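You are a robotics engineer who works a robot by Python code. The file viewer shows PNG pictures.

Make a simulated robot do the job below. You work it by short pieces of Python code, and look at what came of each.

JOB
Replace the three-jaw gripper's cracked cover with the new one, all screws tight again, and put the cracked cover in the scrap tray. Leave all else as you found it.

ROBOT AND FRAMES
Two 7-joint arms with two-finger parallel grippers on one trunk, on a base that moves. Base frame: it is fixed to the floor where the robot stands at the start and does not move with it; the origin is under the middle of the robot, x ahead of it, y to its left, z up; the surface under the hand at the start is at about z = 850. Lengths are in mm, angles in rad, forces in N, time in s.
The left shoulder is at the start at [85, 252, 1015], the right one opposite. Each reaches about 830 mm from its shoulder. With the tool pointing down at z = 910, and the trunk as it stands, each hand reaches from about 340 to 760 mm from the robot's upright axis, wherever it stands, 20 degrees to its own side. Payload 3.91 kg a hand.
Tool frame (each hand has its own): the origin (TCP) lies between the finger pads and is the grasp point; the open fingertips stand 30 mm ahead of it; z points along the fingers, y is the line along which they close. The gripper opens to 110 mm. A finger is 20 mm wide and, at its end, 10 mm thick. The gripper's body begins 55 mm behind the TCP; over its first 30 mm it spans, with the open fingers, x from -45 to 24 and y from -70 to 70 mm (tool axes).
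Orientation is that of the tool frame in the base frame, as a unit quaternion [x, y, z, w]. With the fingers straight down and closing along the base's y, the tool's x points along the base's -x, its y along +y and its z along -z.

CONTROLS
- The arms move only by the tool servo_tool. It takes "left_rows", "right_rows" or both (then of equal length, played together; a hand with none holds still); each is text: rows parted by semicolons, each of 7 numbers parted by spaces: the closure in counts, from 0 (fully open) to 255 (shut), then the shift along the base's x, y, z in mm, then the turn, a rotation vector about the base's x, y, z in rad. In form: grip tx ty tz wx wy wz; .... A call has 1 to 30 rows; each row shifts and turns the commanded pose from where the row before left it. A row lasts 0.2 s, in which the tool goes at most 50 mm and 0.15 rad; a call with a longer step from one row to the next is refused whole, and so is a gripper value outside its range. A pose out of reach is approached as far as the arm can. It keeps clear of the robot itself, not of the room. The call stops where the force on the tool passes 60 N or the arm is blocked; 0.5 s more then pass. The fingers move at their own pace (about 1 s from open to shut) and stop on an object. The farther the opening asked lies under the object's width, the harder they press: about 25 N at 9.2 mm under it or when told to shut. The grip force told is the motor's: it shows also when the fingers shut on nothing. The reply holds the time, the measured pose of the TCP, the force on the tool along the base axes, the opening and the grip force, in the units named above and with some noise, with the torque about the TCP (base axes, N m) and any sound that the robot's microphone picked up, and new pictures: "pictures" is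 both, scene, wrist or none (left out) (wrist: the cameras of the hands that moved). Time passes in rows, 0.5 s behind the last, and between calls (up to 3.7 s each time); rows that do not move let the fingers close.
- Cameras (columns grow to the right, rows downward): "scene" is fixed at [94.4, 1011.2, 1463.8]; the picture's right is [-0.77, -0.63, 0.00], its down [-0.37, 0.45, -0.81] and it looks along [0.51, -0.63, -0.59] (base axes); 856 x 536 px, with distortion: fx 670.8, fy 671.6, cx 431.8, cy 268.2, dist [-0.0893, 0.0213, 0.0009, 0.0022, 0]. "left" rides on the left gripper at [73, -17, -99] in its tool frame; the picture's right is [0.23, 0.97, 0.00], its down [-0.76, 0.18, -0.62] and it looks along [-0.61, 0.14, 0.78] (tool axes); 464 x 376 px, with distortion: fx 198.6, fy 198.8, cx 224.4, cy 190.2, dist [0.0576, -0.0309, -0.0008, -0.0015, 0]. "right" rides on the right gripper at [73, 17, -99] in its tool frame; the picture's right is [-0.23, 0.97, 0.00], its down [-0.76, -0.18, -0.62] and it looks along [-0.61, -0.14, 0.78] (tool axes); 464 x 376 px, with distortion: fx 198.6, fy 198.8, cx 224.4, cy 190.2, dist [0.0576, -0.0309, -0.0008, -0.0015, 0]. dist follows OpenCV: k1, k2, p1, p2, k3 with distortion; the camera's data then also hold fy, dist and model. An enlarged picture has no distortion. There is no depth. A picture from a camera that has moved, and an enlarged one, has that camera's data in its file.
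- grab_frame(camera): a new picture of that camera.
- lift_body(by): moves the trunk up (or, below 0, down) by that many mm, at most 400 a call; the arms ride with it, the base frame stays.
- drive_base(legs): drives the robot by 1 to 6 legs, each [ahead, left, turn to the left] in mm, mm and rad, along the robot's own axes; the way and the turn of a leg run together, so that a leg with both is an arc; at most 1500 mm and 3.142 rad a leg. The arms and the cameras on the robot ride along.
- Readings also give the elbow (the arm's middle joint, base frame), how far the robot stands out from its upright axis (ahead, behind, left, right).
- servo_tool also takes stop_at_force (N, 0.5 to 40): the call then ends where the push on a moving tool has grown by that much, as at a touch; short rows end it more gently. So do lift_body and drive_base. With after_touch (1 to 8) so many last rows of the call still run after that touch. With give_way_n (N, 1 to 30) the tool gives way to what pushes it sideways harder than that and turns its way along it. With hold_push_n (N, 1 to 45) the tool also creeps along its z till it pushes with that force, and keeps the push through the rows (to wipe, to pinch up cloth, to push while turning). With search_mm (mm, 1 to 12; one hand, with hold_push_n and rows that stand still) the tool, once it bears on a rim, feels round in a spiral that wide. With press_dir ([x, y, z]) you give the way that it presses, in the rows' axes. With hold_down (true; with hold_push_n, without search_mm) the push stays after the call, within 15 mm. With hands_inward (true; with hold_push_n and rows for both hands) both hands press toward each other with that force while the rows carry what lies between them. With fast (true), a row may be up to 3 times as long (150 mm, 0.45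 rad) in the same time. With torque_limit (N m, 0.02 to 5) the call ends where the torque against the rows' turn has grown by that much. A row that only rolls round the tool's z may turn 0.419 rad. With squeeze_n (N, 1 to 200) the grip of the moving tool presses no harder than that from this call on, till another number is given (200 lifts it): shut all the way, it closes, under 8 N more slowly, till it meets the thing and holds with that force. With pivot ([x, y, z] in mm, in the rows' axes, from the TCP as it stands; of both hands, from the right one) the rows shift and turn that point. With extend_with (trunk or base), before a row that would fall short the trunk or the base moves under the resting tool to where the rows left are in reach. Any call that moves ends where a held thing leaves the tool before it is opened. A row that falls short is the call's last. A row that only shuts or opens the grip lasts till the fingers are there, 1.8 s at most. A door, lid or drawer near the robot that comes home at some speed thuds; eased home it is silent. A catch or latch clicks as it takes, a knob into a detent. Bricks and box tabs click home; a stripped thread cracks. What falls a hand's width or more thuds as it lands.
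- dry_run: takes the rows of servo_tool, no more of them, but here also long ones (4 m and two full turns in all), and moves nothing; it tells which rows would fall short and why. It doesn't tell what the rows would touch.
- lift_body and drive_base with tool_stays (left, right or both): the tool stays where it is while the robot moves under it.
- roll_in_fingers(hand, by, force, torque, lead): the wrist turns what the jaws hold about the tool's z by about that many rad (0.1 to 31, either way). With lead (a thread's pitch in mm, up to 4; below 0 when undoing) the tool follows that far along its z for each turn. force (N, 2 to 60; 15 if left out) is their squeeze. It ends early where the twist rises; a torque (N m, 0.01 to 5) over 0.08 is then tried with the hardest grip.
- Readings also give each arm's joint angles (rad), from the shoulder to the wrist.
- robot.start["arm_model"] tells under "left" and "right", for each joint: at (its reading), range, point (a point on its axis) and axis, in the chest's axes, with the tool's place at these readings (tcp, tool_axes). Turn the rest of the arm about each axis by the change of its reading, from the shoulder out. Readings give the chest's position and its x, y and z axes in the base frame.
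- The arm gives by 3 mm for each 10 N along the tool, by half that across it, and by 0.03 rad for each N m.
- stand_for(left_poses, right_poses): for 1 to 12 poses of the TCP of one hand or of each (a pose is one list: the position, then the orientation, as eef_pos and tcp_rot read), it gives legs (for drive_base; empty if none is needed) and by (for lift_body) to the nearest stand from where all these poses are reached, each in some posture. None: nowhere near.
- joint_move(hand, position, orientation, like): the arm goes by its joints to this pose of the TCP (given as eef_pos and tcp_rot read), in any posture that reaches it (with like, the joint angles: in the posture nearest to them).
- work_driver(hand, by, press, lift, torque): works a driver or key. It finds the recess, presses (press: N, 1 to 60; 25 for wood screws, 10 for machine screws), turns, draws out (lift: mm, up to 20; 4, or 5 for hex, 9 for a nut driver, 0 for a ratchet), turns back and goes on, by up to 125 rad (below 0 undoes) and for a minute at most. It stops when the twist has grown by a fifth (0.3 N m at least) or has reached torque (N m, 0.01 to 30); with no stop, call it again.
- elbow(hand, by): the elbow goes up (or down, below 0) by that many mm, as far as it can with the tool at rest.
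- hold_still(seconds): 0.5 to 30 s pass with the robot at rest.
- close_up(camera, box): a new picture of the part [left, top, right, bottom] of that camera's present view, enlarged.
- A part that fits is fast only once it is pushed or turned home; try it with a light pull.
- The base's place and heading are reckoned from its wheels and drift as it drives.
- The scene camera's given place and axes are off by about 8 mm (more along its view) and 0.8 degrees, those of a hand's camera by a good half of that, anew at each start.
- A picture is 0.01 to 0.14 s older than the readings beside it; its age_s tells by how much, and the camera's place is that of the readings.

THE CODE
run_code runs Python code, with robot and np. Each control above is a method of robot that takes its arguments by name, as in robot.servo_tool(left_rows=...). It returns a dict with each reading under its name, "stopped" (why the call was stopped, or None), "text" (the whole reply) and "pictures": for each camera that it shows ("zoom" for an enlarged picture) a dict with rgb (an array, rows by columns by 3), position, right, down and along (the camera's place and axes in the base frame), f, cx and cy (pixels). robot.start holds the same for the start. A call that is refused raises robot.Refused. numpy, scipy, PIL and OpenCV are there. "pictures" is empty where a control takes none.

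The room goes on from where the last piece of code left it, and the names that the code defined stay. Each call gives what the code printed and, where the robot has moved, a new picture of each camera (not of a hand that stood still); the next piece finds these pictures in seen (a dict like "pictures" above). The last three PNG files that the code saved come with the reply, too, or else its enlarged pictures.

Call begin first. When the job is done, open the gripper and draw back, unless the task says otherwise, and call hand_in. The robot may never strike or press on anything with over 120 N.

Request:
begin()

```text
The code runs in /workdir/runs/start0.
time_s: 0.0
left_eef_pos: [375.7, 466.3, 989.4]
left_tcp_rot: [0.0, 1.0, 0.0, 0.0]
left_wrist_force: [0.2, -0.5, 0.4]
left_ft_torque: [-0.01, -0.01, 0.02]
left_finger_gap: 110.0
left_finger_force: 0.1
left_joint angles: [0.817, 1.799, 0.155, 2.002, 1.937, -1.799, 0.468]
left_elbow: [95.1, 573.2, 1099.9]
right_eef_pos: [429.2, 51.9, 1071.3]
right_tcp_rot: [0.0, 1.0, 0.0, 0.0]
right_wrist_force: [0.5, 0.3, 0.5]
right_ft_torque: [-0.02, 0.03, 0.0]
right_finger_gap: 109.9
right_finger_force: 0.2
right_joint angles: [2.473, -0.007, -1.148, 1.44, -1.307, 2.011, -1.571]
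right_elbow: [400.3, -222.4, 1125.5]
trunk travel left (down, up): [-275.0, 239.0]
robot x, y, heading: [3.3, -1.1, 0.004]
stands out: [487.0, 319.0, 648.0, 316.0]
chest position: [68.2, 0.2, 1026.2]
chest axes: [[0.82, 0.0, -0.5723], [0.0, 1.0, 0.0], [0.5723, 0.0, 0.82]]
at 0 s; pictures: scene, right, left
```

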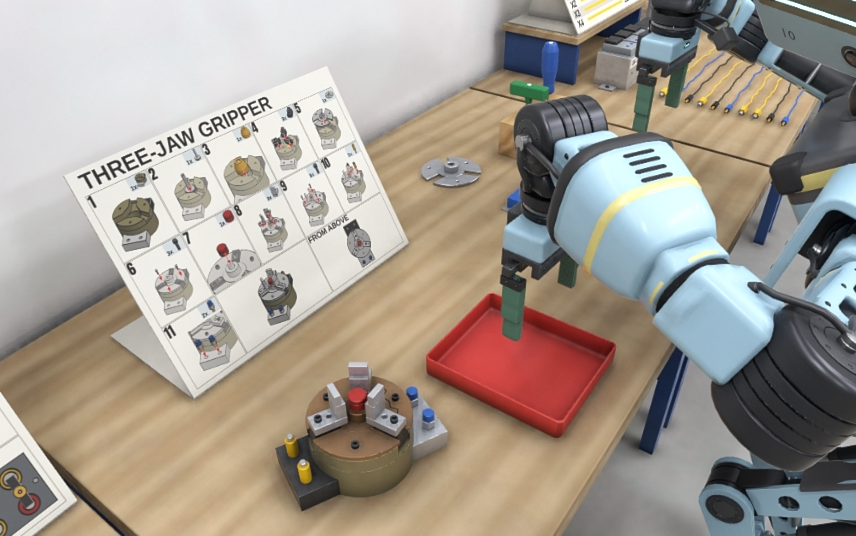

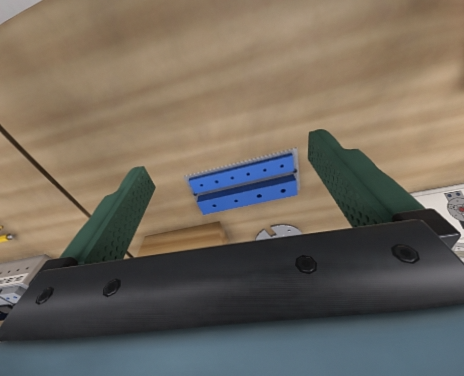

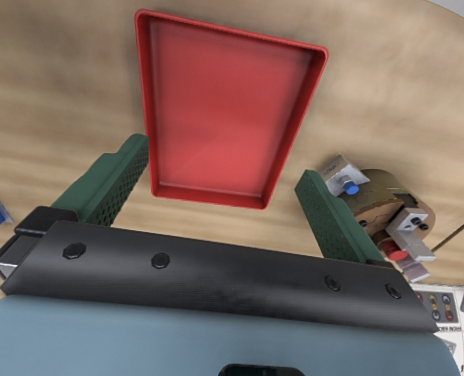

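```python
from PIL import Image
import cv2
print(robot.start.keys())
def save(p,name):
    Image.fromarray(np.asarray(p['rgb']).astype(np.uint8)).save(name)
r=robot.close_up(camera='scene',box=[60,60,420,400]); save(r['pictures']['zoom'],'a.png'); print(r['pictures']['zoom']['rgb'].shape)
r=robot.close_up(camera='scene',box=[265,350,465,520]); save(r['pictures']['zoom'],'b.png')
r=robot.close_up(camera='scene',box=[400,20,660,230]); save(r['pictures']['zoom'],'c.png')
print(robot.start['arm_model'])
print({k:v for k,v in r['pictures']['zoom'].items() if k!='rgb'})
print({k:v for k,v in robot.start['pictures']['left'].items() if k!='rgb'})
```

```text
dict_keys(['stopped', 'text', 'time_s', 'left_eef_pos', 'left_tcp_rot', 'left_wrist_force', 'left_ft_torque', 'left_finger_gap', 'left_finger_force', 'left_joint angles', 'left_elbow', 'right_eef_pos', 'right_tcp_rot', 'right_wrist_force', 'right_ft_torque', 'right_finger_gap', 'right_finger_force', 'right_joint angles', 'right_elbow', 'trunk travel left (down, up)', 'robot x, y, heading', 'stands out', 'chest position', 'chest axes', 'pictures', 'arm_model'])
(537, 856, 3)
{'left': {'at': [0.81716, 1.79961, 0.15586, 2.00189, 1.93679, -1.79961, 0.4674], 'range': [[-1.15192, 2.96706], [-0.40143, 2.56563], [-2.56563, 2.56563], [0.03491, 2.51327], [-2.86234, 2.86234], [-2.00713, 2.00713], [-3.00197, 3.00197]], 'point': [[20.0, 182.0, 0.0], [20.0, 252.0, 0.0], [3.5, 349.2, 15.5], [-18.1, 575.1, 76.4], [41.8, 558.0, 158.1], [163.7, 466.3, 300.9], [195.1, 466.3, 255.8]], 'axis': [[0.0, -1.0, 0.0], [0.6843, 0.0, 0.7292], [0.1654, -0.9739, -0.1553], [0.8077, 0.2241, -0.5453], [-0.5832, 0.4389, -0.6836], [-0.3695, -0.8927, -0.2579], [-0.5723, 0.0, 0.82]], 'slides': [False, False, False, False, False, False, False], 'tcp': [272.4, 466.3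, 145.1], 'tool_axes': [[-0.82, 0.0001, -0.5723], [0.0001, 1.0, 0.0001], [0.5723, 0.0, -0.82]]}, 'right': {'at': [2.47383, -0.0075, -1.1479, 1.44025, -1.30725, 2.00992, -1.57149], 'range': [[-1.15192, 2.96706], [-0.40143, 2.56563], [-2.56563, 2.56563], [0.03491, 2.51327], [-2.86234, 2.86234], [-2.00713, 2.00713], [-3.00197, 3.00197]], 'point': [[20.0, -182.0, 0.0], [20.0, -252.0, 0.0], [81.8, -251.3, 78.4], [216.3, -222.2, 268.8], [212.1, -136.5, 325.5], [161.3, 52.5, 398.3], [192.8, 52.5, 353.3]], 'axis': [[0.0, -1.0, 0.0], [0.7853, 0.0, -0.6192], [0.6192, 0.0075, 0.7852], [-0.7142, -0.4103, 0.567], [-0.243, 0.9051, 0.3489], [-0.8198, 0.0006, -0.5727], [0.5727, 0.0, -0.8198]], 'slides': [False, False, False, False, False, False, False], 'tcp': [270.1, 52.5, 242.6], 'tool_axes': [[-0.8198, -0.0001, -0.5727], [-0.0001, 1.0, -0.0001], [0.5727, 0.0, -0.8198]]}}
{'position': array([  94.4, 1011.2, 1463.8]), 'right': array([-0.774 , -0.6331,  0.    ]), 'down': array([-0.3717,  0.4544, -0.8095]), 'along': array([ 0.5126, -0.6266, -0.5871]), 'f': 1671.8, 'cx': 178.3, 'cy': 631.6, 'age_s': 0.111}
{'position': array([ 302.5,  449.4, 1088. ]), 'right': array([-2.285e-01,  9.736e-01, -2.000e-04]), 'down': array([0.7613, 0.1788, 0.6232]), 'along': array([ 0.6068,  0.1423, -0.7821]), 'f': 198.6, 'cx': 224.4, 'cy': 190.2, 'fy': 198.8, 'dist': array([ 0.0576, -0.0309, -0.0008, -0.0015,  0.    ]), 'model': 'radial', 'age_s': 0.046}
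at 0 s; pictures: a.png, b.png, c.png
```

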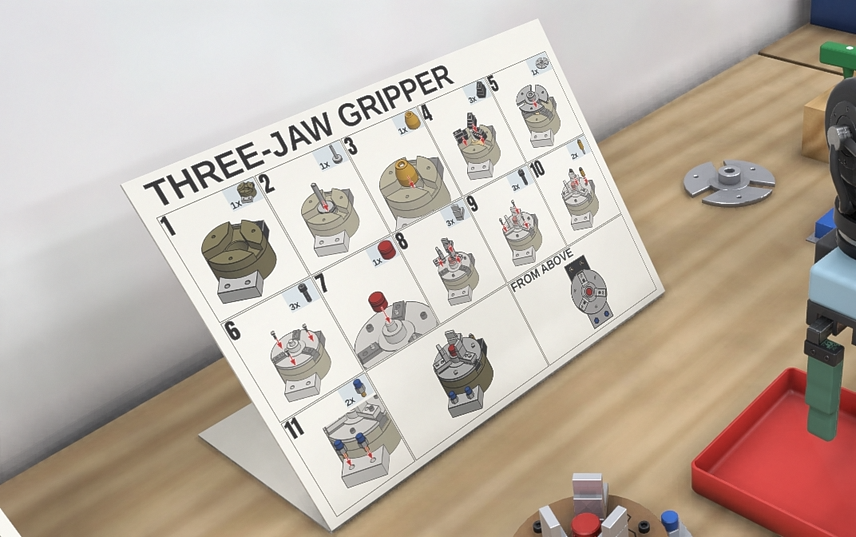

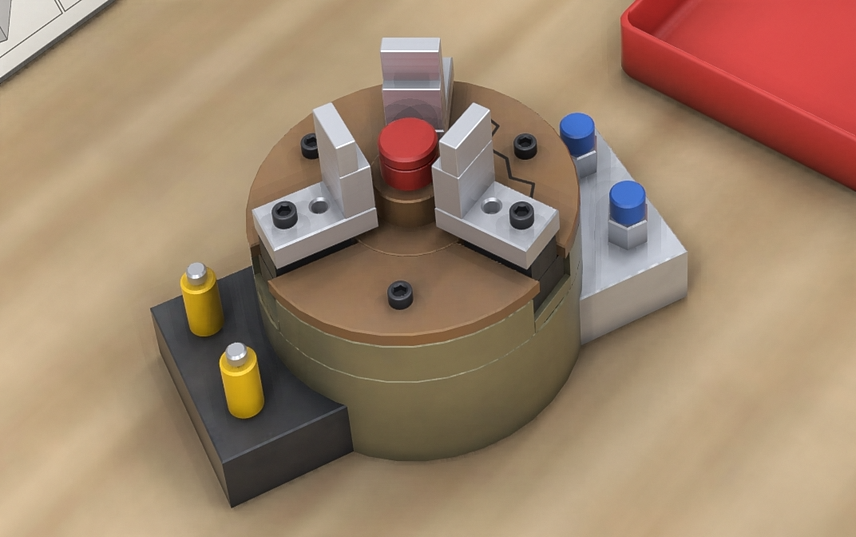

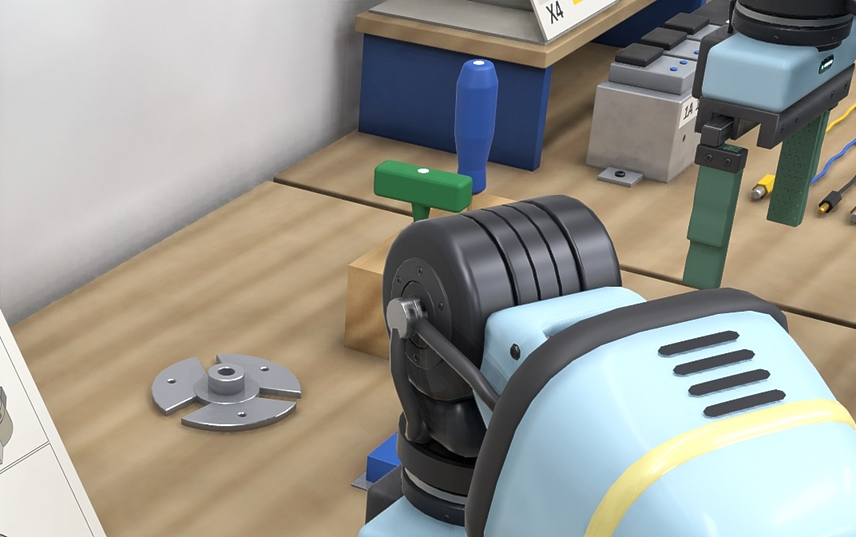

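```python
r=robot.close_up(camera='scene',box=[150,195,310,330]); save(r['pictures']['zoom'],'a.png')
r=robot.close_up(camera='scene',box=[250,85,400,225]); save(r['pictures']['zoom'],'b.png')
r=robot.close_up(camera='scene',box=[90,140,280,260]); save(r['pictures']['zoom'],'c.png')
```

```text
at 0 s; pictures: a.png, b.png, c.png
```

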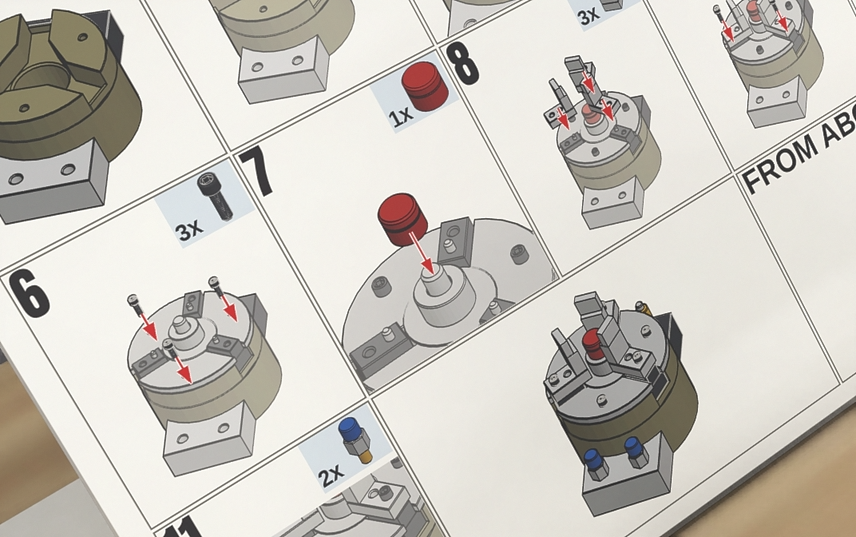

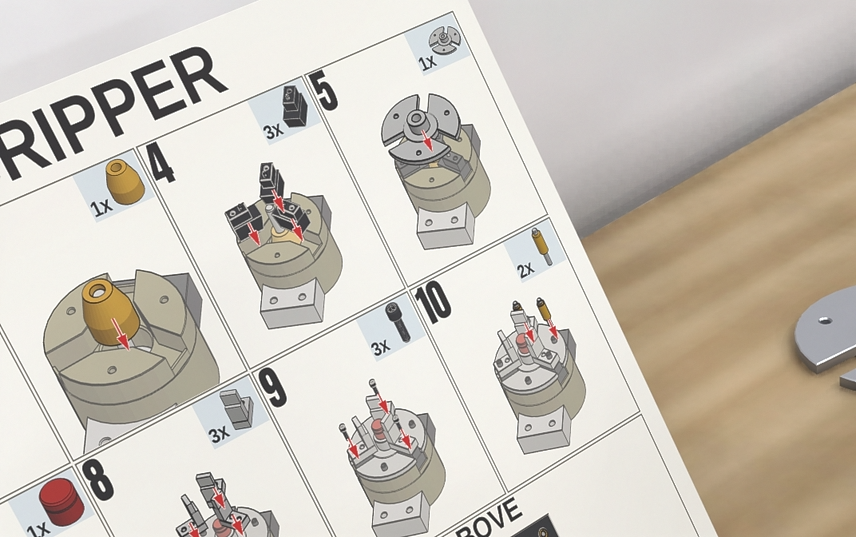

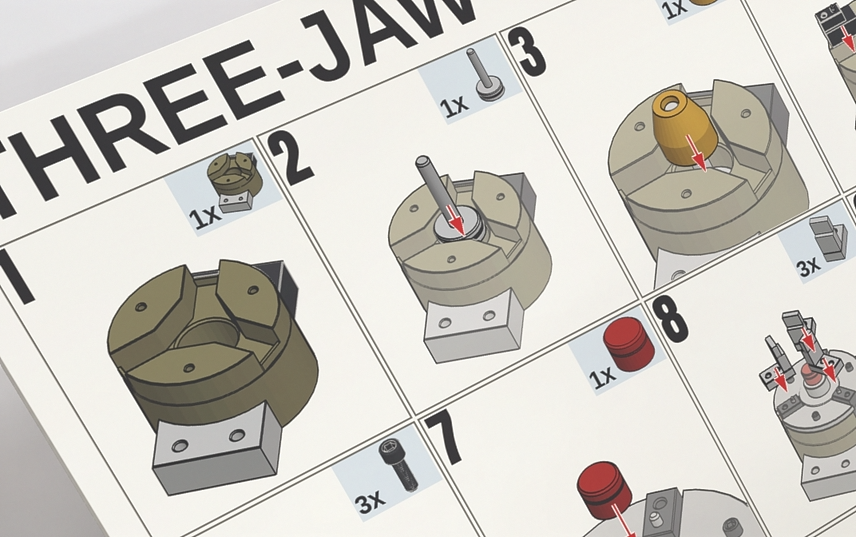

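```python
from scipy.spatial.transform import Rotation as R
np.set_printoptions(precision=2,suppress=True,linewidth=160)
def camR(p): return np.array([p['right'],p['down'],p['along']],float)
def camK(p): return np.array([[p['f'],0,p['cx']],[0,p.get('fy',p['f']),p['cy']],[0,0,1.]])
def camD(p): return np.array(p.get('dist',np.zeros(5)),float)
def ray(p,uv):
    x=cv2.undistortPoints(np.array([[uv]],float),camK(p),camD(p))[0,0]
    d=camR(p).T@np.array([x[0],x[1],1]); return np.array(p['position'],float),d/np.linalg.norm(d)
def onz(p,uv,z):
    o,d=ray(p,uv); return o+d*(z-o[2])/d[2]
def proj(p,X):
    X=np.atleast_2d(np.array(X,float)); Y=(X-p['position'])@camR(p).T
    return cv2.projectPoints(Y,np.zeros(3),np.zeros(3),camK(p),camD(p))[0][:,0,:]
def tri(obs):
    A=np.zeros((3,3));b=np.zeros(3);rs=[ray(p,uv) for p,uv in obs]
    for o,d in rs:
        M=np.eye(3)-np.outer(d,d);A+=M;b+=M@o
    X=np.linalg.solve(A,b)
    return X,[np.linalg.norm(np.cross(X-o,d)) for o,d in rs]
S0=robot.start['pictures']['scene']
print({k:v for k,v in S0.items() if k!='rgb'})
for n,uv,z in [('coverctr',(360,418),910),('base',(319,510),850),('newcov',(450,173),855),('tray',(520,370),850),('traycorner',(560,437),850),('blue',(507,205),850),('block',(500,157),850),('tableedge',(565,535),850),('tableedge',(770,170),850),('boardL',(193,398),850),('boardR',(408,243),850)]:
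    print(n,onz(S0,uv,z))
PR=robot.start['pictures']['right']
for uv in [(190,180),(297,153),(203,214),(298,194),(278,232),(141,240),(222,224)]:
    print(uv,onz(PR,uv,860))
print(robot.start['text'])
```

```text
{'position': array([  94.4, 1011.2, 1463.8]), 'right': array([-0.77, -0.63,  0.  ]), 'down': array([-0.37,  0.45, -0.81]), 'along': array([ 0.51, -0.63, -0.59]), 'f': 670.8, 'cx': 431.8, 'cy': 268.2, 'fy': 671.6, 'dist': array([-0.09,  0.02,  0.  ,  0.  ,  0.  ]), 'model': 'radial', 'age_s': 0.111}
coverctr [463.78 682.3  910.  ]
base [448.54 766.03 850.  ]
newcov [796.42  97.78 855.  ]
tray [400.51 457.17 850.  ]
traycorner [303.36 520.38 850.  ]
blue [648.1  121.37 850.  ]
block [766.33 -28.44 850.  ]
tableedge [233.38 627.78 850.  ]
tableedge [ 318.11 -333.46  850.  ]
boardL [686.79 757.59 850.  ]
boardR [705.25 326.32 850.  ]
(190, 180) [555.26 -44.95 860.  ]
(297, 153) [543.21 154.06 860.  ]
(203, 214) [648.86 -47.62 860.  ]
(298, 194) [637.68 155.58 860.  ]
(278, 232) [747.21 108.91 860.  ]
(141, 240) [ 699.96 -221.12  860.  ]
(222, 224) [689.96 -14.51 860.  ]
time_s: 0.0
left_eef_pos: [375.7, 466.3, 989.4]
left_tcp_rot: [0.0, 1.0, 0.0, 0.0]
left_wrist_force: [0.2, -0.5, 0.4]
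left_ft_torque: [-0.01, -0.01, 0.02]
left_finger_gap: 110.0
left_finger_force: 0.1
left_joint angles: [0.817, 1.799, 0.155, 2.002, 1.937, -1.799, 0.468]
left_elbow: [95.1, 573.2, 1099.9]
right_eef_pos: [429.2, 51.9, 1071.3]
right_tcp_rot: [0.0, 1.0, 0.0, 0.0]
right_wrist_force: [0.5, 0.3, 0.5]
right_ft_torque: [-0.02, 0.03, 0.0]
right_finger_gap: 109.9
right_finger_force: 0.2
right_joint angles: [2.473, -0.007, -1.148, 1.44, -1.307, 2.011, -1.571]
right_elbow: [400.3, -222.4, 1125.5]
trunk travel left (down, up): [-275.0, 239.0]
robot x, y, heading: [3.3, -1.1, 0.004]
stands out: [487.0, 319.0, 648.0, 316.0]
chest position: [68.2, 0.2, 1026.2]
chest axes: [[0.82, 0.0, -0.5723], [0.0, 1.0, 0.0], [0.5723, 0.0, 0.82]]
at 0 s; pictures: none, as the robot has not moved
```

```python
st=dict(robot.start); GR={'left':0,'right':0}
def upd(r):
    global st
    for k,v in r.items():
        if k!='pictures': st[k]=v
    if r.get('stopped'): print('STOPPED:',r['stopped'])
    return r
def pos(h): return np.array(st[h+'_eef_pos'],float)
def rot(h): return R.from_quat(st[h+'_tcp_rot'])
RD=R.from_quat([0,1,0,0])
def down(yaw=0,pitch=0,roll=0):
    # yaw about base z (deg); pitch about the yawed y; roll about yawed x
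    return R.from_euler('z',yaw,degrees=True)*R.from_euler('y',pitch,degrees=True)*R.from_euler('x',roll,degrees=True)*RD
def mkrows(g,d,w,step=40,astep=0.12,n=None):
    d=np.array(d,float);w=np.array(w,float)
    if n is None: n=max(1,int(np.ceil(max(np.linalg.norm(d)/step,np.linalg.norm(w)/astep))))
    return ['%d %.3f %.3f %.3f %.5f %.5f %.5f'%(g,*(d/n),*(w/n))]*n
def servo(h,rows,**kw):
    kw.setdefault('pictures','none')
    out=None
    for i in range(0,len(rows),30):
        out=upd(robot.servo_tool(**{h+'_rows':'; '.join(rows[i:i+30])},**kw))
        if out.get('stopped'): break
    return out
def move(h,p=None,r=None,g=None,step=40,astep=0.12,**kw):
    if g is not None: GR[h]=g
    d=np.zeros(3) if p is None else np.array(p,float)-pos(h)
    w=np.zeros(3) if r is None else (r*rot(h).inv()).as_rotvec()
    o=servo(h,mkrows(GR[h],d,w,step,astep),**kw)
    return o
def rel(h,d=(0,0,0),w=(0,0,0),g=None,step=40,astep=0.12,**kw):
    if g is not None: GR[h]=g
    return servo(h,mkrows(GR[h],d,w,step,astep),**kw)
def dry(h,p,r):
    d=np.array(p,float)-pos(h); w=(r*rot(h).inv()).as_rotvec()
    rows=mkrows(GR[h],d,w,100,0.3)
    return robot.dry_run(**{h+'_rows':'; '.join(rows)})['text']
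def show(h):
    print(h,'pos',pos(h),'rot err vs down',np.degrees((rot(h)*RD.inv()).as_rotvec()),'F',st[h+'_wrist_force'],'T',st[h+'_ft_torque'],'gap',st[h+'_finger_gap'],'gf',st[h+'_finger_force'],'q',st[h+'_joint angles'])
print(dry('right',[520,-40,1120],down(0,15)))
o=move('right',[520,-40,1120],down(0,15)); print(o['text'])
```

```text
every row is in reach
time_s: 1.4
left_eef_pos: [375.7, 466.4, 989.2]
left_tcp_rot: [0.0, 1.0, 0.0, 0.0]
left_wrist_force: [0.2, 0.4, -0.2]
left_ft_torque: [0.0, 0.01, -0.01]
left_finger_gap: 110.0
left_finger_force: 0.0
left_joint angles: [0.815, 1.798, 0.154, 2.004, 1.934, -1.798, 0.468]
left_elbow: [95.1, 573.2, 1099.9]
right_eef_pos: [521.0, -39.7, 1118.9]
right_tcp_rot: [-0.001, 0.991, 0.0, -0.131]
right_wrist_force: [0.2, 1.2, 0.8]
right_ft_torque: [-0.01, 0.0, -0.01]
right_finger_gap: 109.9
right_finger_force: 0.1
right_joint angles: [2.78, 0.065, -1.723, 0.901, -0.805, 2.019, -2.196]
right_elbow: [364.6, -244.9, 1201.5]
right joints allow a turn about the tool's z of: [5.236, -0.698]
trunk travel left (down, up): [-275.0, 239.0]
robot x, y, heading: [3.3, -1.1, 0.004]
stands out: [629.0, 319.0, 648.0, 318.0]
chest position: [68.9, -0.6, 1026.6]
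chest axes: [[0.8206, 0.0, -0.5715], [0.0, 1.0, 0.0], [0.5715, 0.0, 0.8206]]
at 1 s; pictures: scene, right
```

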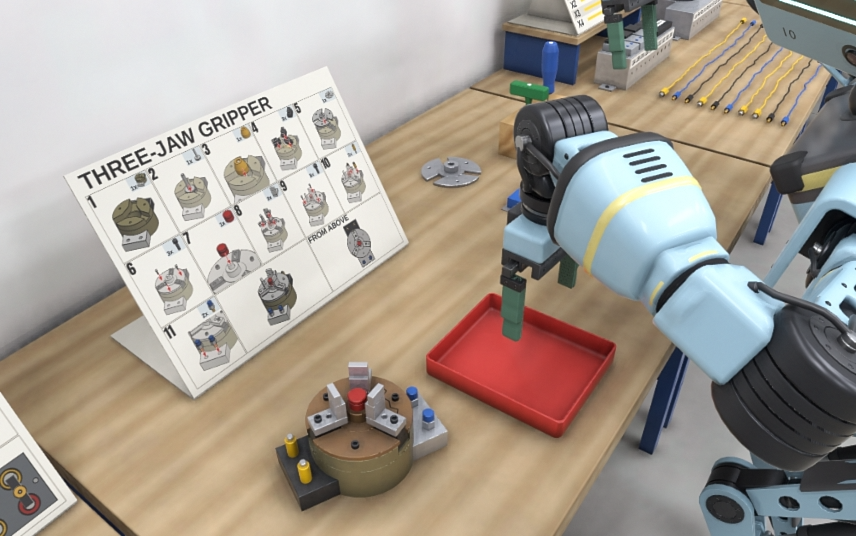

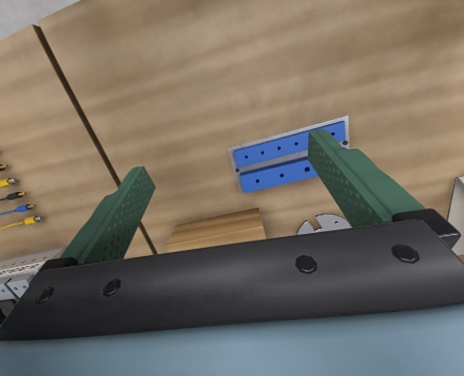

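```python
print(dry('right',[560,0,1080],down(0,-20)))
o=move('right',[560,0,1080],down(0,-20)); show('right')
def grab(c): 
    r=robot.grab_frame(camera=c); upd(r); return r['pictures'][c]
def zoom(c,box,name=None):
    r=robot.close_up(camera=c,box=[int(b) for b in box]); upd(r); p=r['pictures']['zoom']
    if name: save(p,name)
    return p
Z1=zoom('right',[100,80,380,280],'a.png')
```

```text
every row is in reach
right pos [ 558.8   -0.6 1080.6] rot err vs down [ -0.12 -19.81   0.12] F [-0.6, -0.5, 0.5] T [0.0, -0.01, 0.02] gap 109.9 gf 0.0 q [2.766, 0.155, -1.648, 1.342, -1.33, 1.588, -1.963]
at 3 s; pictures: scene, right, a.png
```

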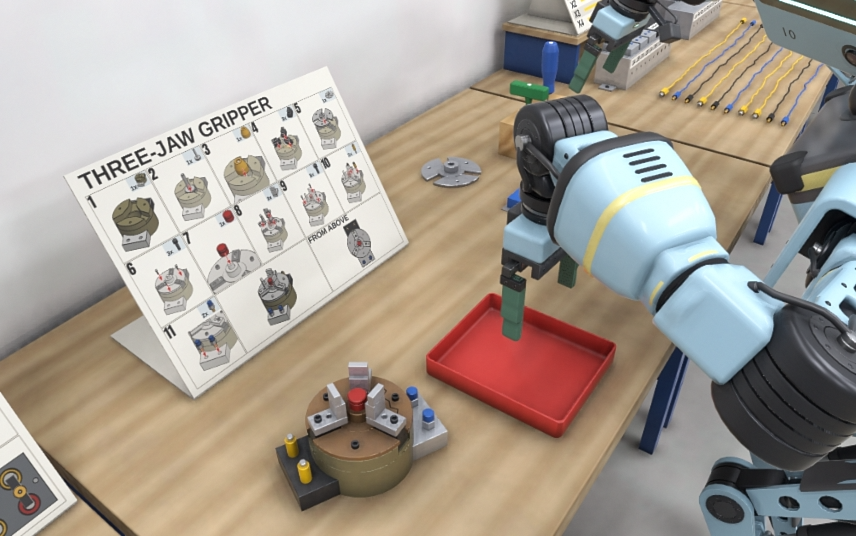

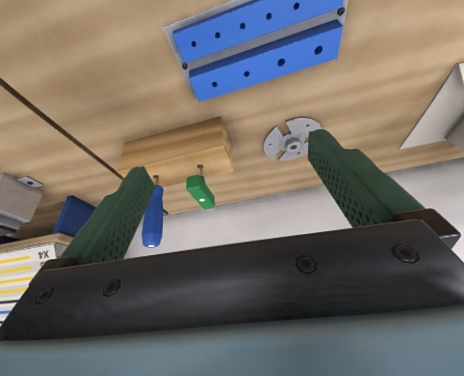

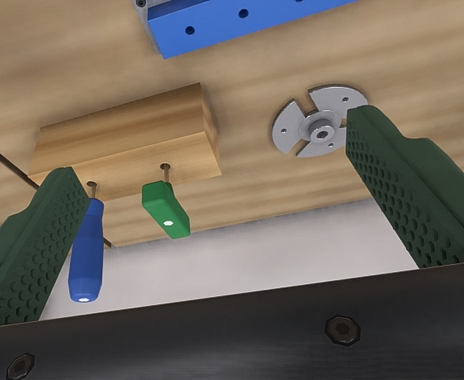

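```python
import time
t=time.time()
Z1=zoom('right',[160,0,350,130],'a.png')
Z2=zoom('right',[130,140,250,255],'b.png')
Z3=zoom('right',[250,100,340,175],'c.png')
print(time.time()-t, Z1['rgb'].shape,{k:v for k,v in Z3.items() if k!='rgb'})
```

```text
3.4350218772888184 (380, 464, 3) {'position': array([ 456.6,   16.2, 1149.4]), 'right': array([0.21, 0.97, 0.08]), 'down': array([ 0.5 , -0.18,  0.85]), 'along': array([ 0.84, -0.14, -0.53]), 'f': 1019.7, 'cx': -126.3, 'cy': 457.0, 'age_s': 0.038}
at 3 s; pictures: a.png, b.png, c.png
```

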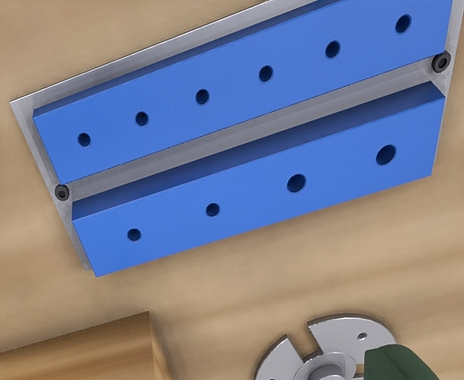

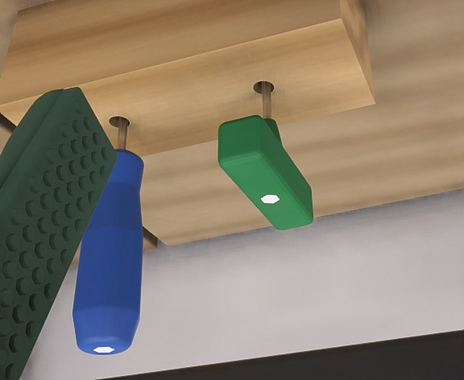

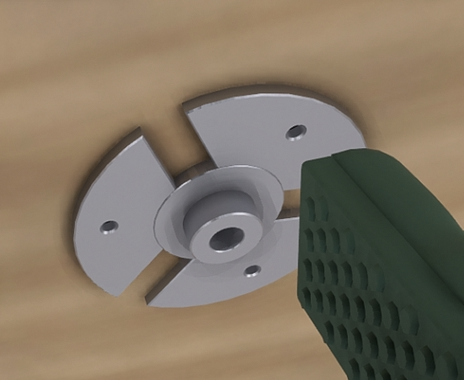

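```python
print(onz(S0,(648,452),0),onz(S0,(760,243),0))
for p,r in [([440,660,1030],down(40,0)),([464,682,1020],down(45,5)),([464,682,1020],down(0,0))]:
    print(dry('left',p,r))
```

```text
[ 377.4  -264.36    0.  ] [  466.62 -1514.92     0.  ]
every row is in reach
every row is in reach
every row is in reach
at 3 s; pictures: scene
```

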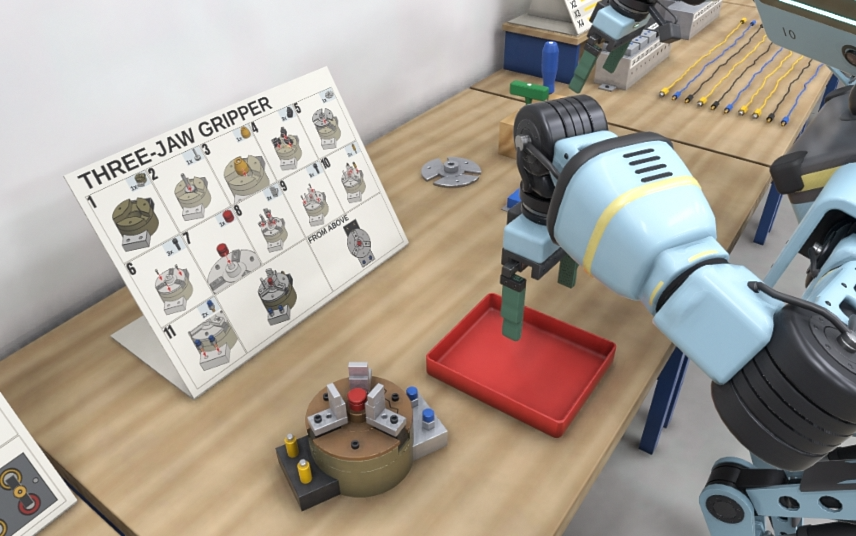

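```python
move('left',[376,466,1040]); move('left',[490,690,1030],down(0,10)); show('left')
L1=grab('left')
c=proj(L1,[464,682,915])[0]; print(c)
Z=zoom('left',[c[0]-70,c[1]-57,c[0]+70,c[1]+57],'a.png')
```

```text
left pos [ 486.5  680.3 1029.5] rot err vs down [-0.23  9.52 -0.11] F [-0.3, 0.5, 0.5] T [-0.01, -0.02, -0.03] gap 110.0 gf 0.1 q [-0.375, 2.351, 0.461, 0.257, 2.197, -1.934, -0.712]
[226.96 117.17]
at 6 s; pictures: scene, left, a.png
```

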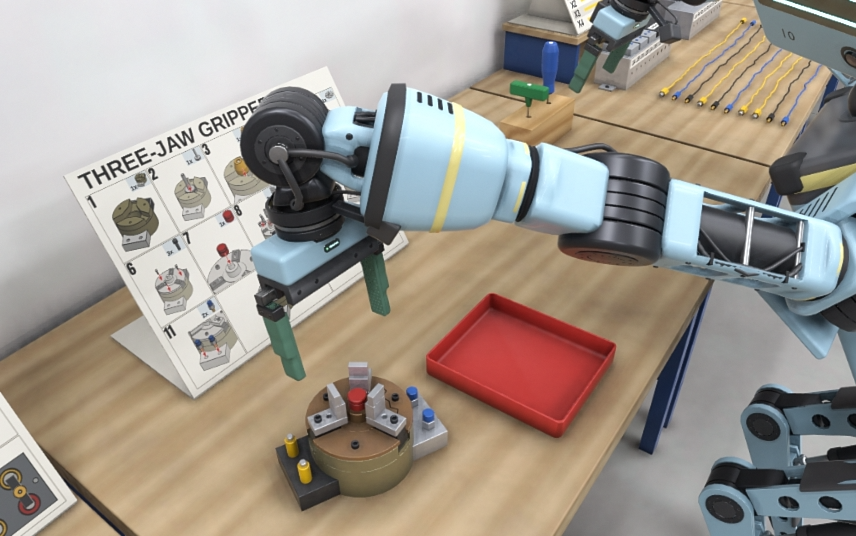

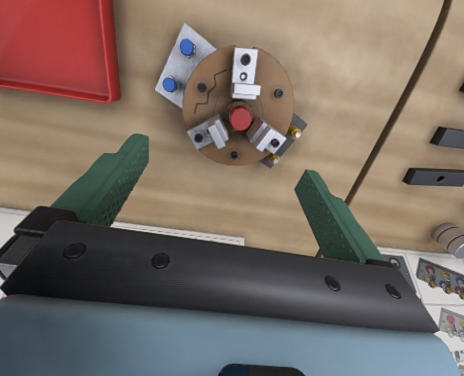

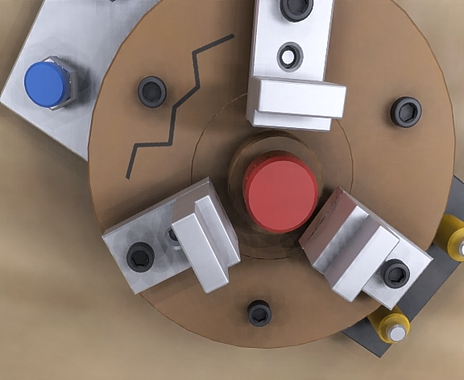

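```python
def hires(cam,box,scale=6.0):
    """stitched undistorted picture over box (raw px); returns pinhole dict + tool pose"""
    W,H=(856,536) if cam=='scene' else (464,376)
    l,t,r_,b=box; l=max(0,l);t=max(0,t);r_=min(W,r_);b=min(H,b)
    tw,th=W/scale,H/scale
    nx=max(1,int(np.ceil((r_-l-tw*0.08)/(tw*0.92))));ny=max(1,int(np.ceil((b-t-th*0.08)/(th*0.92))))
    xs=[(l+r_)/2] if nx==1 else np.linspace(l+tw/2,r_-tw/2,nx)
    ys=[(t+b)/2] if ny==1 else np.linspace(t+th/2,b-th/2,ny)
    ps=[];tp=[];tq=[]
    for y in ys:
        for x in xs:
            x=np.clip(x,tw/2,W-tw/2);y=np.clip(y,th/2,H-th/2)
            ps.append(zoom(cam,[round(x-tw/2),round(y-th/2),round(x+tw/2),round(y+th/2)]))
            if cam!='scene': tp.append(pos(cam));tq.append(st[cam+'_tcp_rot'])
    f=np.mean([p['f'] for p in ps])
    u0=min(-p['cx']/p['f'] for p in ps);u1=max((p['rgb'].shape[1]-1-p['cx'])/p['f'] for p in ps)
    v0=min(-p['cy']/p['f'] for p in ps);v1=max((p['rgb'].shape[0]-1-p['cy'])/p['f'] for p in ps)
    cx,cy=-u0*f,-v0*f;w,h=int((u1-u0)*f)+1,int((v1-v0)*f)+1
    acc=np.zeros((h,w,3));wt=np.zeros((h,w))
    for p in ps:
        s=f/p['f'];M=np.array([[s,0,cx-s*p['cx']],[0,s,cy-s*p['cy']]])
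        m=np.zeros(p['rgb'].shape[:2],np.float32);m[1:-1,1:-1]=1
        m=cv2.distanceTransform(m.astype(np.uint8),cv2.DIST_L2,3)
        mm=cv2.warpAffine(m,M,(w,h))
        acc+=cv2.warpAffine(p['rgb'].astype(np.float32),M,(w,h),borderMode=cv2.BORDER_REPLICATE)*mm[...,None];wt+=mm
    out={'rgb':(acc/np.maximum(wt,1e-6)[...,None]).astype(np.uint8),'f':f,'cx':cx,'cy':cy,'cam':cam}
    for k in ['position','right','down','along']: out[k]=np.mean([p[k] for p in ps],0)
    out['raw']={k:out[k].copy() for k in ['position','right','down','along']}
    out['all']=[(p['position'],camR(p)) for p in ps]
    return out
H1=hires('left',[150,20,310,170]); save(H1,'a.png'); print(H1['rgb'].shape,H1['f'])
for a,b in H1['all']: print(a,b[0]*1000,b[2]*1000)
r=robot.close_up(camera='left',box=[150,20,310,170]); print(r['text']); print(r.keys())
```

```text
(896, 962, 3) 1205.9666666666665
[ 430.8  664.1 1138.3] [-220.5  974.9   33. ] [ 470.3  136.  -872. ]
[ 430.8  664.1 1138.3] [-220.5  974.9   33. ] [ 470.3  136.  -872. ]
[ 430.8  664.1 1138.3] [-220.5  974.9   33. ] [ 470.3  136.  -872. ]
[ 430.8  664.1 1138.3] [-220.5  974.9   33. ] [ 470.3  136.  -872. ]
[ 430.8  664.1 1138.3] [-220.5  974.9   33. ] [ 470.3  136.  -872. ]
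[ 430.8  664.1 1138.3] [-220.5  974.9   33. ] [ 470.3  136.  -872. ]
[ 430.8  664.1 1138.3] [-220.5  974.9   33. ] [ 470.3  136.  -872. ]
[ 430.8  664.1 1138.3] [-220.5  974.9   33. ] [ 470.3  136.  -872. ]
[ 430.8  664.1 1138.3] [-220.5  974.9   33. ] [ 470.3  136.  -872. ]
2.61 times; it has an f, cx and cy of its own
dict_keys(['stopped', 'text', '2.61 times; it has an f, cx and cy of its own', 'pictures'])
at 6 s; pictures: a.png
```

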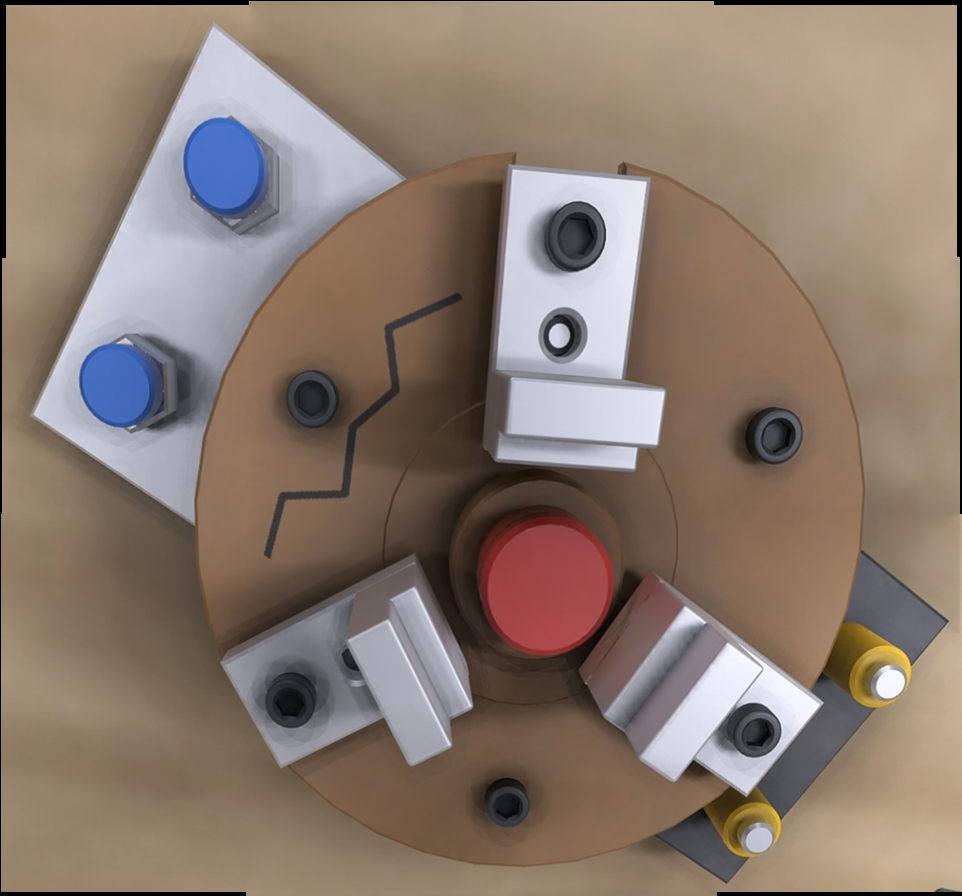

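```python
move('left',[400,500,1050],down(0,0))
for p,r in [([610,50,1000],down(0,10)),([610,50,1000],down(-45,10)),([590,50,1000],down(45,10)),([580,50,1000],down(-90,10)),([560,50,960],down(0,-15))]:
    print(dry('right',p,r))
move('right',[600,50,1020],down(0,5)); show('right')
Hh=hires('right',[90,10,360,170],3); save(Hh,'a.png')
```

```text
right hand would fall short: row 2 (row 2: the arm would meet the robot's body; short by 29.0 mm and 0.14 rad; no clear posture reaches the last pose from here; it does with the base 100.0 mm ahead and 0.0 to the left; it does with the tool turned by [0.367, -0.367, -0.07] rad about the base axes; with extend_with the robot looks for a place from which the rows are in reach)
right hand would fall short: row 4 (row 4: the arm would meet the robot's body; short by 16.0 mm and 0.14 rad; the last pose is in reach with the trunk moved by 100.0 mm; with extend_with the robot looks for a place from which the rows are in reach)
right hand would fall short: row 4 (row 4: the arm would meet the robot's body; short by 21.0 mm and 0.209 rad; no clear posture reaches the last pose from here; it does with the base 100.0 mm ahead and 0.0 to the left; it does with the tool turned by [0.524, 0.0, -0.07] rad about the base axes; with extend_with the robot looks for a place from which the rows are in reach)
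every row is in reach
every row is in reach
right pos [ 591.4   41.5 1033.8] rot err vs down [0.   0.46 0.23] F [0.5, 0.4, -0.2] T [-0.02, 0.01, 0.02] gap 109.9 gf 0.0 q [2.597, -0.161, -1.644, 0.691, -1.19, 1.801, -2.265]
at 9 s; pictures: scene, right, left, a.png
```

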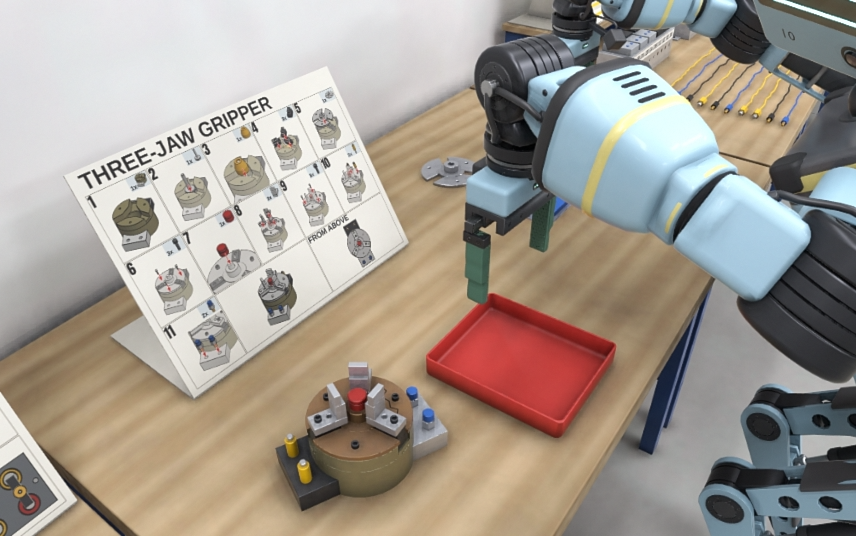

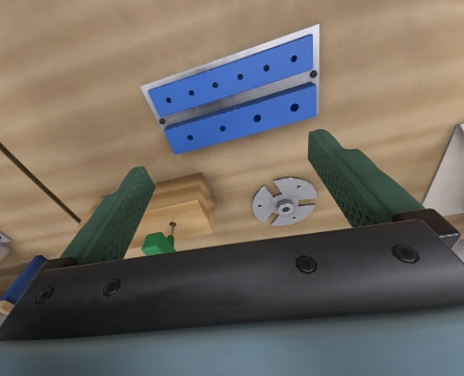

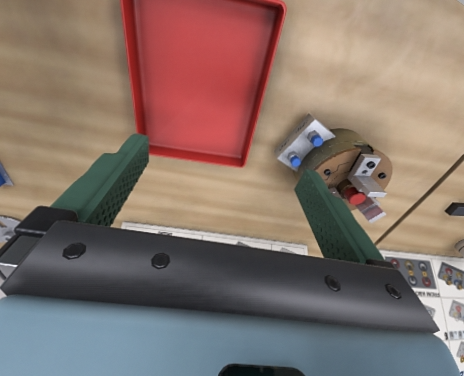

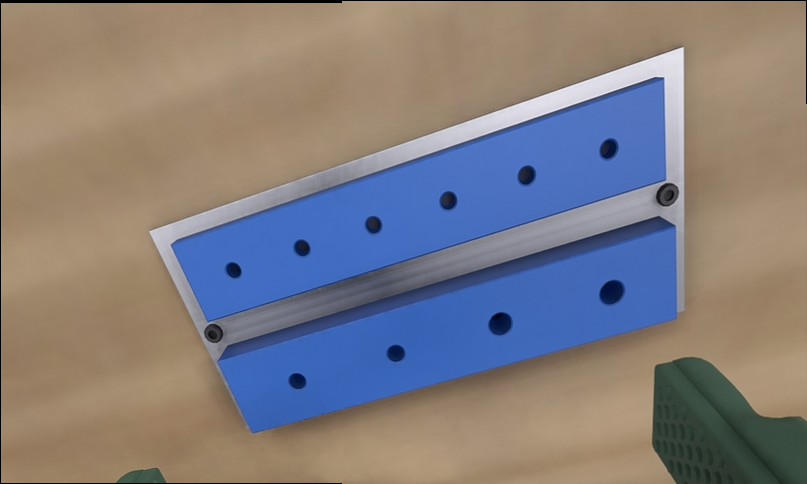

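```python
show('left')
def ok(h,p,r): return dry(h,p,r).startswith('every')
print(robot.stand_for(left_poses=[[770,-80,1000,0,1,0,0],[770,-80,1100,0,1,0,0]])['text'])
print(robot.stand_for(right_poses=[[770,-80,1000,0,1,0,0],[770,-80,1100,0,1,0,0]])['text'])
print(robot.stand_for(right_poses=[[464,682,950,0,1,0,0],[560,0,900,0,1,0,0]],left_poses=[[464,682,1080,0,1,0,0]])['text'])
print(robot.stand_for(left_poses=[[464,682,950,0,1,0,0],[560,0,900,0,1,0,0]])['text'])
```

```text
left pos [ 399.7  498.5 1050.7] rot err vs down [0.23 0.   0.  ] F [-0.5, 0.1, -0.3] T [-0.01, -0.03, -0.01] gap 110.0 gf 0.0 q [0.677, 2.019, 0.23, 1.737, 2.066, -1.766, 0.255]
legs: [[75.0, 0.0, 0.0], [0.0, 0.0, -1.047]]
by: 100.0
legs: [[225.0, 150.0, 0.0]]
by: 200.0
legs: [[150.0, 525.0, 0.0]]
by: 100.0
legs: [[150.0, 0.0, 0.0]]
by: 0.0
at 9 s; pictures: scene
```

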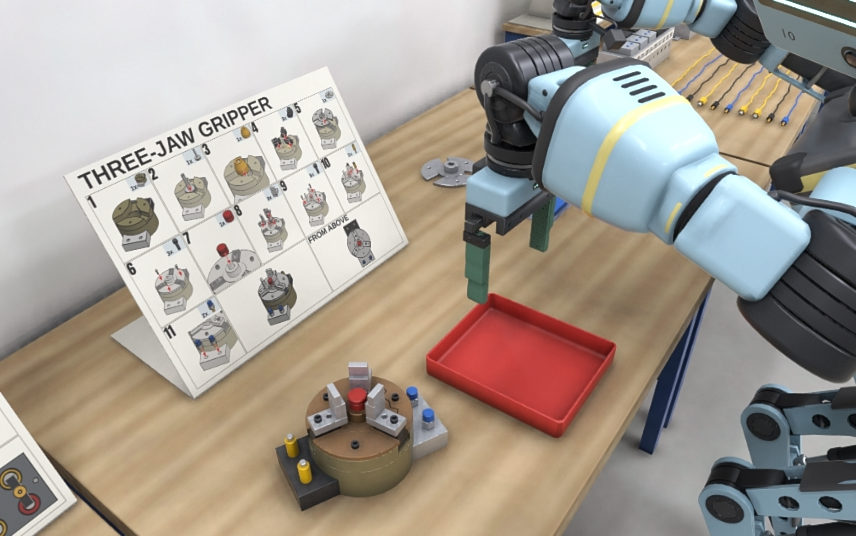

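```python
def ony(p,uv,y):
    o,d=ray(p,uv); return o+d*(y-o[1])/d[1]
for uv in [(700,500),(745,410),(830,355),(775,170)]:
    print(uv,ony(S0,uv,100),ony(S0,uv,0))
for r in [down(-90,0),down(-110,-10),down(-130,-10)]:
    print(dry('left',[350,450,1000],r))
```

```text
(700, 500) [177.04 100.   366.84] [186.11   0.   246.45]
(745, 410) [164.86 100.   628.08] [172.59   0.   536.37]
(830, 355) [ 85.73 100.   799.5 ] [ 84.78   0.   726.6 ]
(775, 170) [ 239.83  100.   1049.99] [ 255.79    0.   1004.57]
every row is in reach
every row is in reach
every row is in reach
at 9 s; pictures: scene
```

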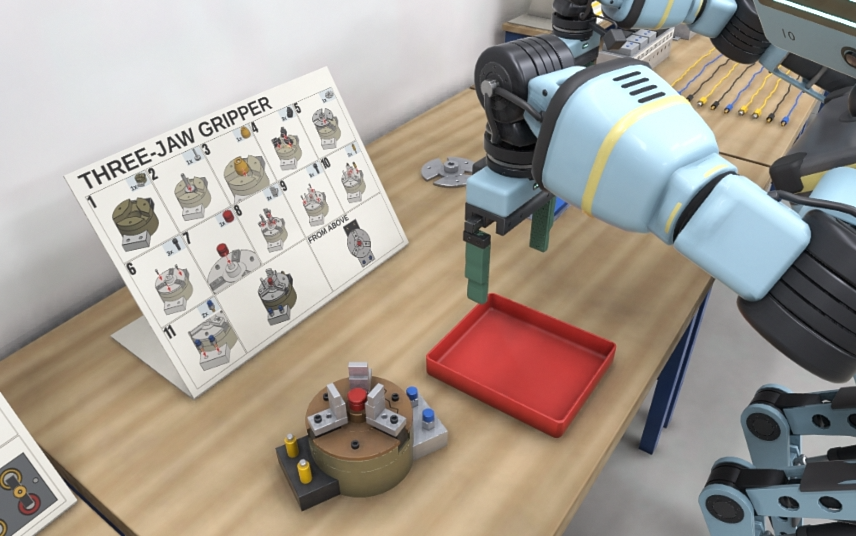

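```python
r=down(-110,-10)
print(dry('left',[230,520,1020],r))
if ok('left',[230,520,1020],r): move('left',[230,520,1020],r)
show('left')
Lb=grab('left')
im=cv2.resize(Lb['rgb'],None,fx=2,fy=2,interpolation=cv2.INTER_CUBIC); Image.fromarray(im).save('a.png')
```

```text
every row is in reach
left pos [ 231.4  522.8 1018.8] rot err vs down [  -9.54   -6.98 -109.46] F [0.0, 0.0, -0.4] T [-0.03, 0.02, -0.03] gap 110.0 gf 0.0 q [1.597, 2.222, -0.693, 2.028, 2.229, -1.806, -1.878]
at 13 s; pictures: scene, left, a.png
```

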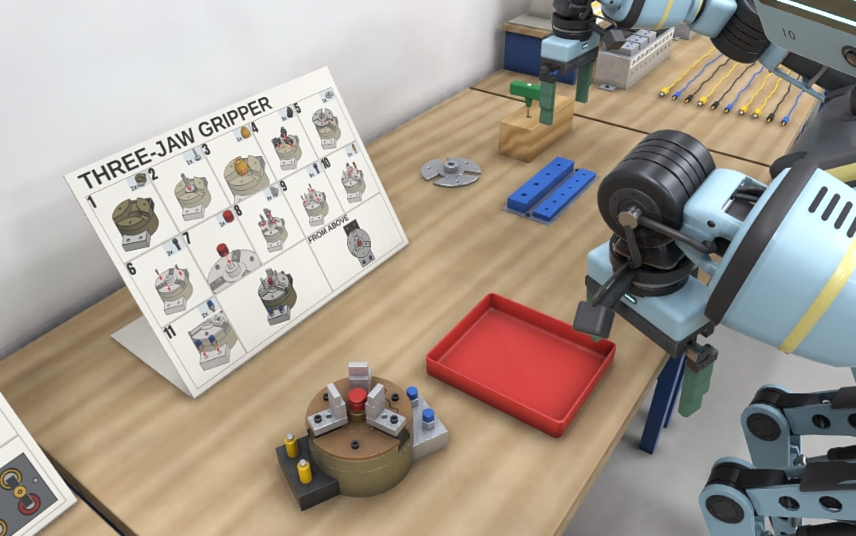

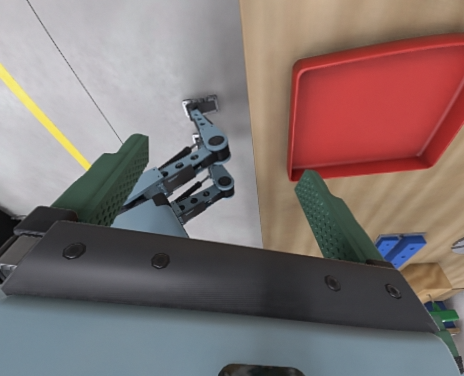

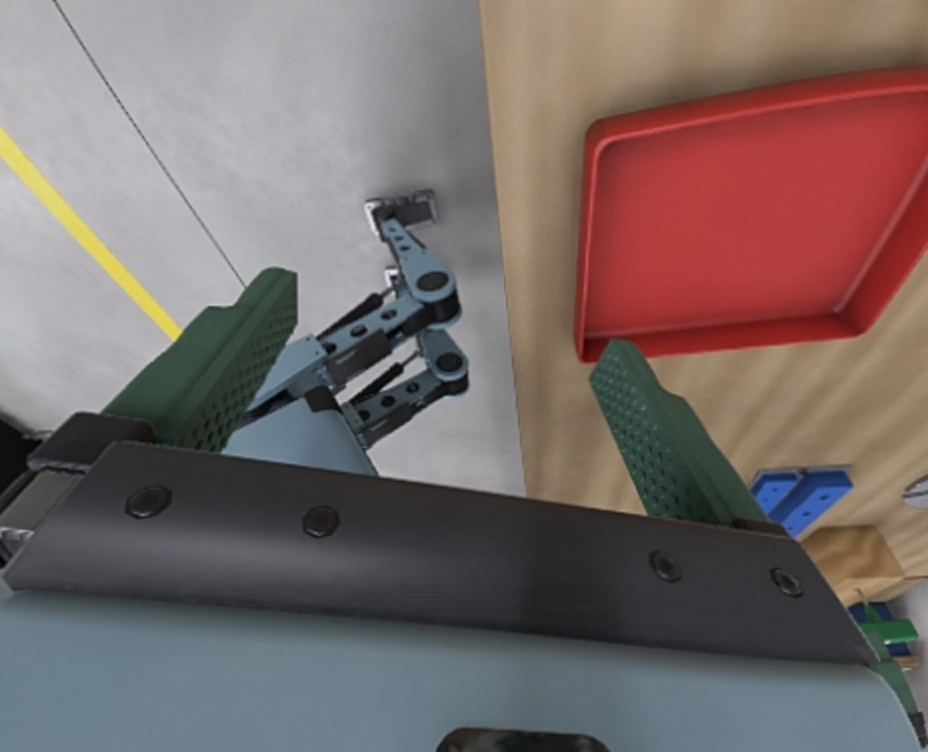

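```python
Sz=zoom('scene',[480,30,640,130],'a.png')
Sb=zoom('scene',[410,140,610,240],'b.png')
print({k:v for k,v in Z2.items() if k!='rgb'})
```

```text
{'position': array([ 456.6,   16.2, 1149.4]), 'right': array([0.21, 0.97, 0.08]), 'down': array([ 0.5 , -0.18,  0.85]), 'along': array([ 0.84, -0.14, -0.53]), 'f': 660.5, 'cx': 344.2, 'cy': 165.9, 'age_s': 0.038}
at 13 s; pictures: a.png, b.png
```

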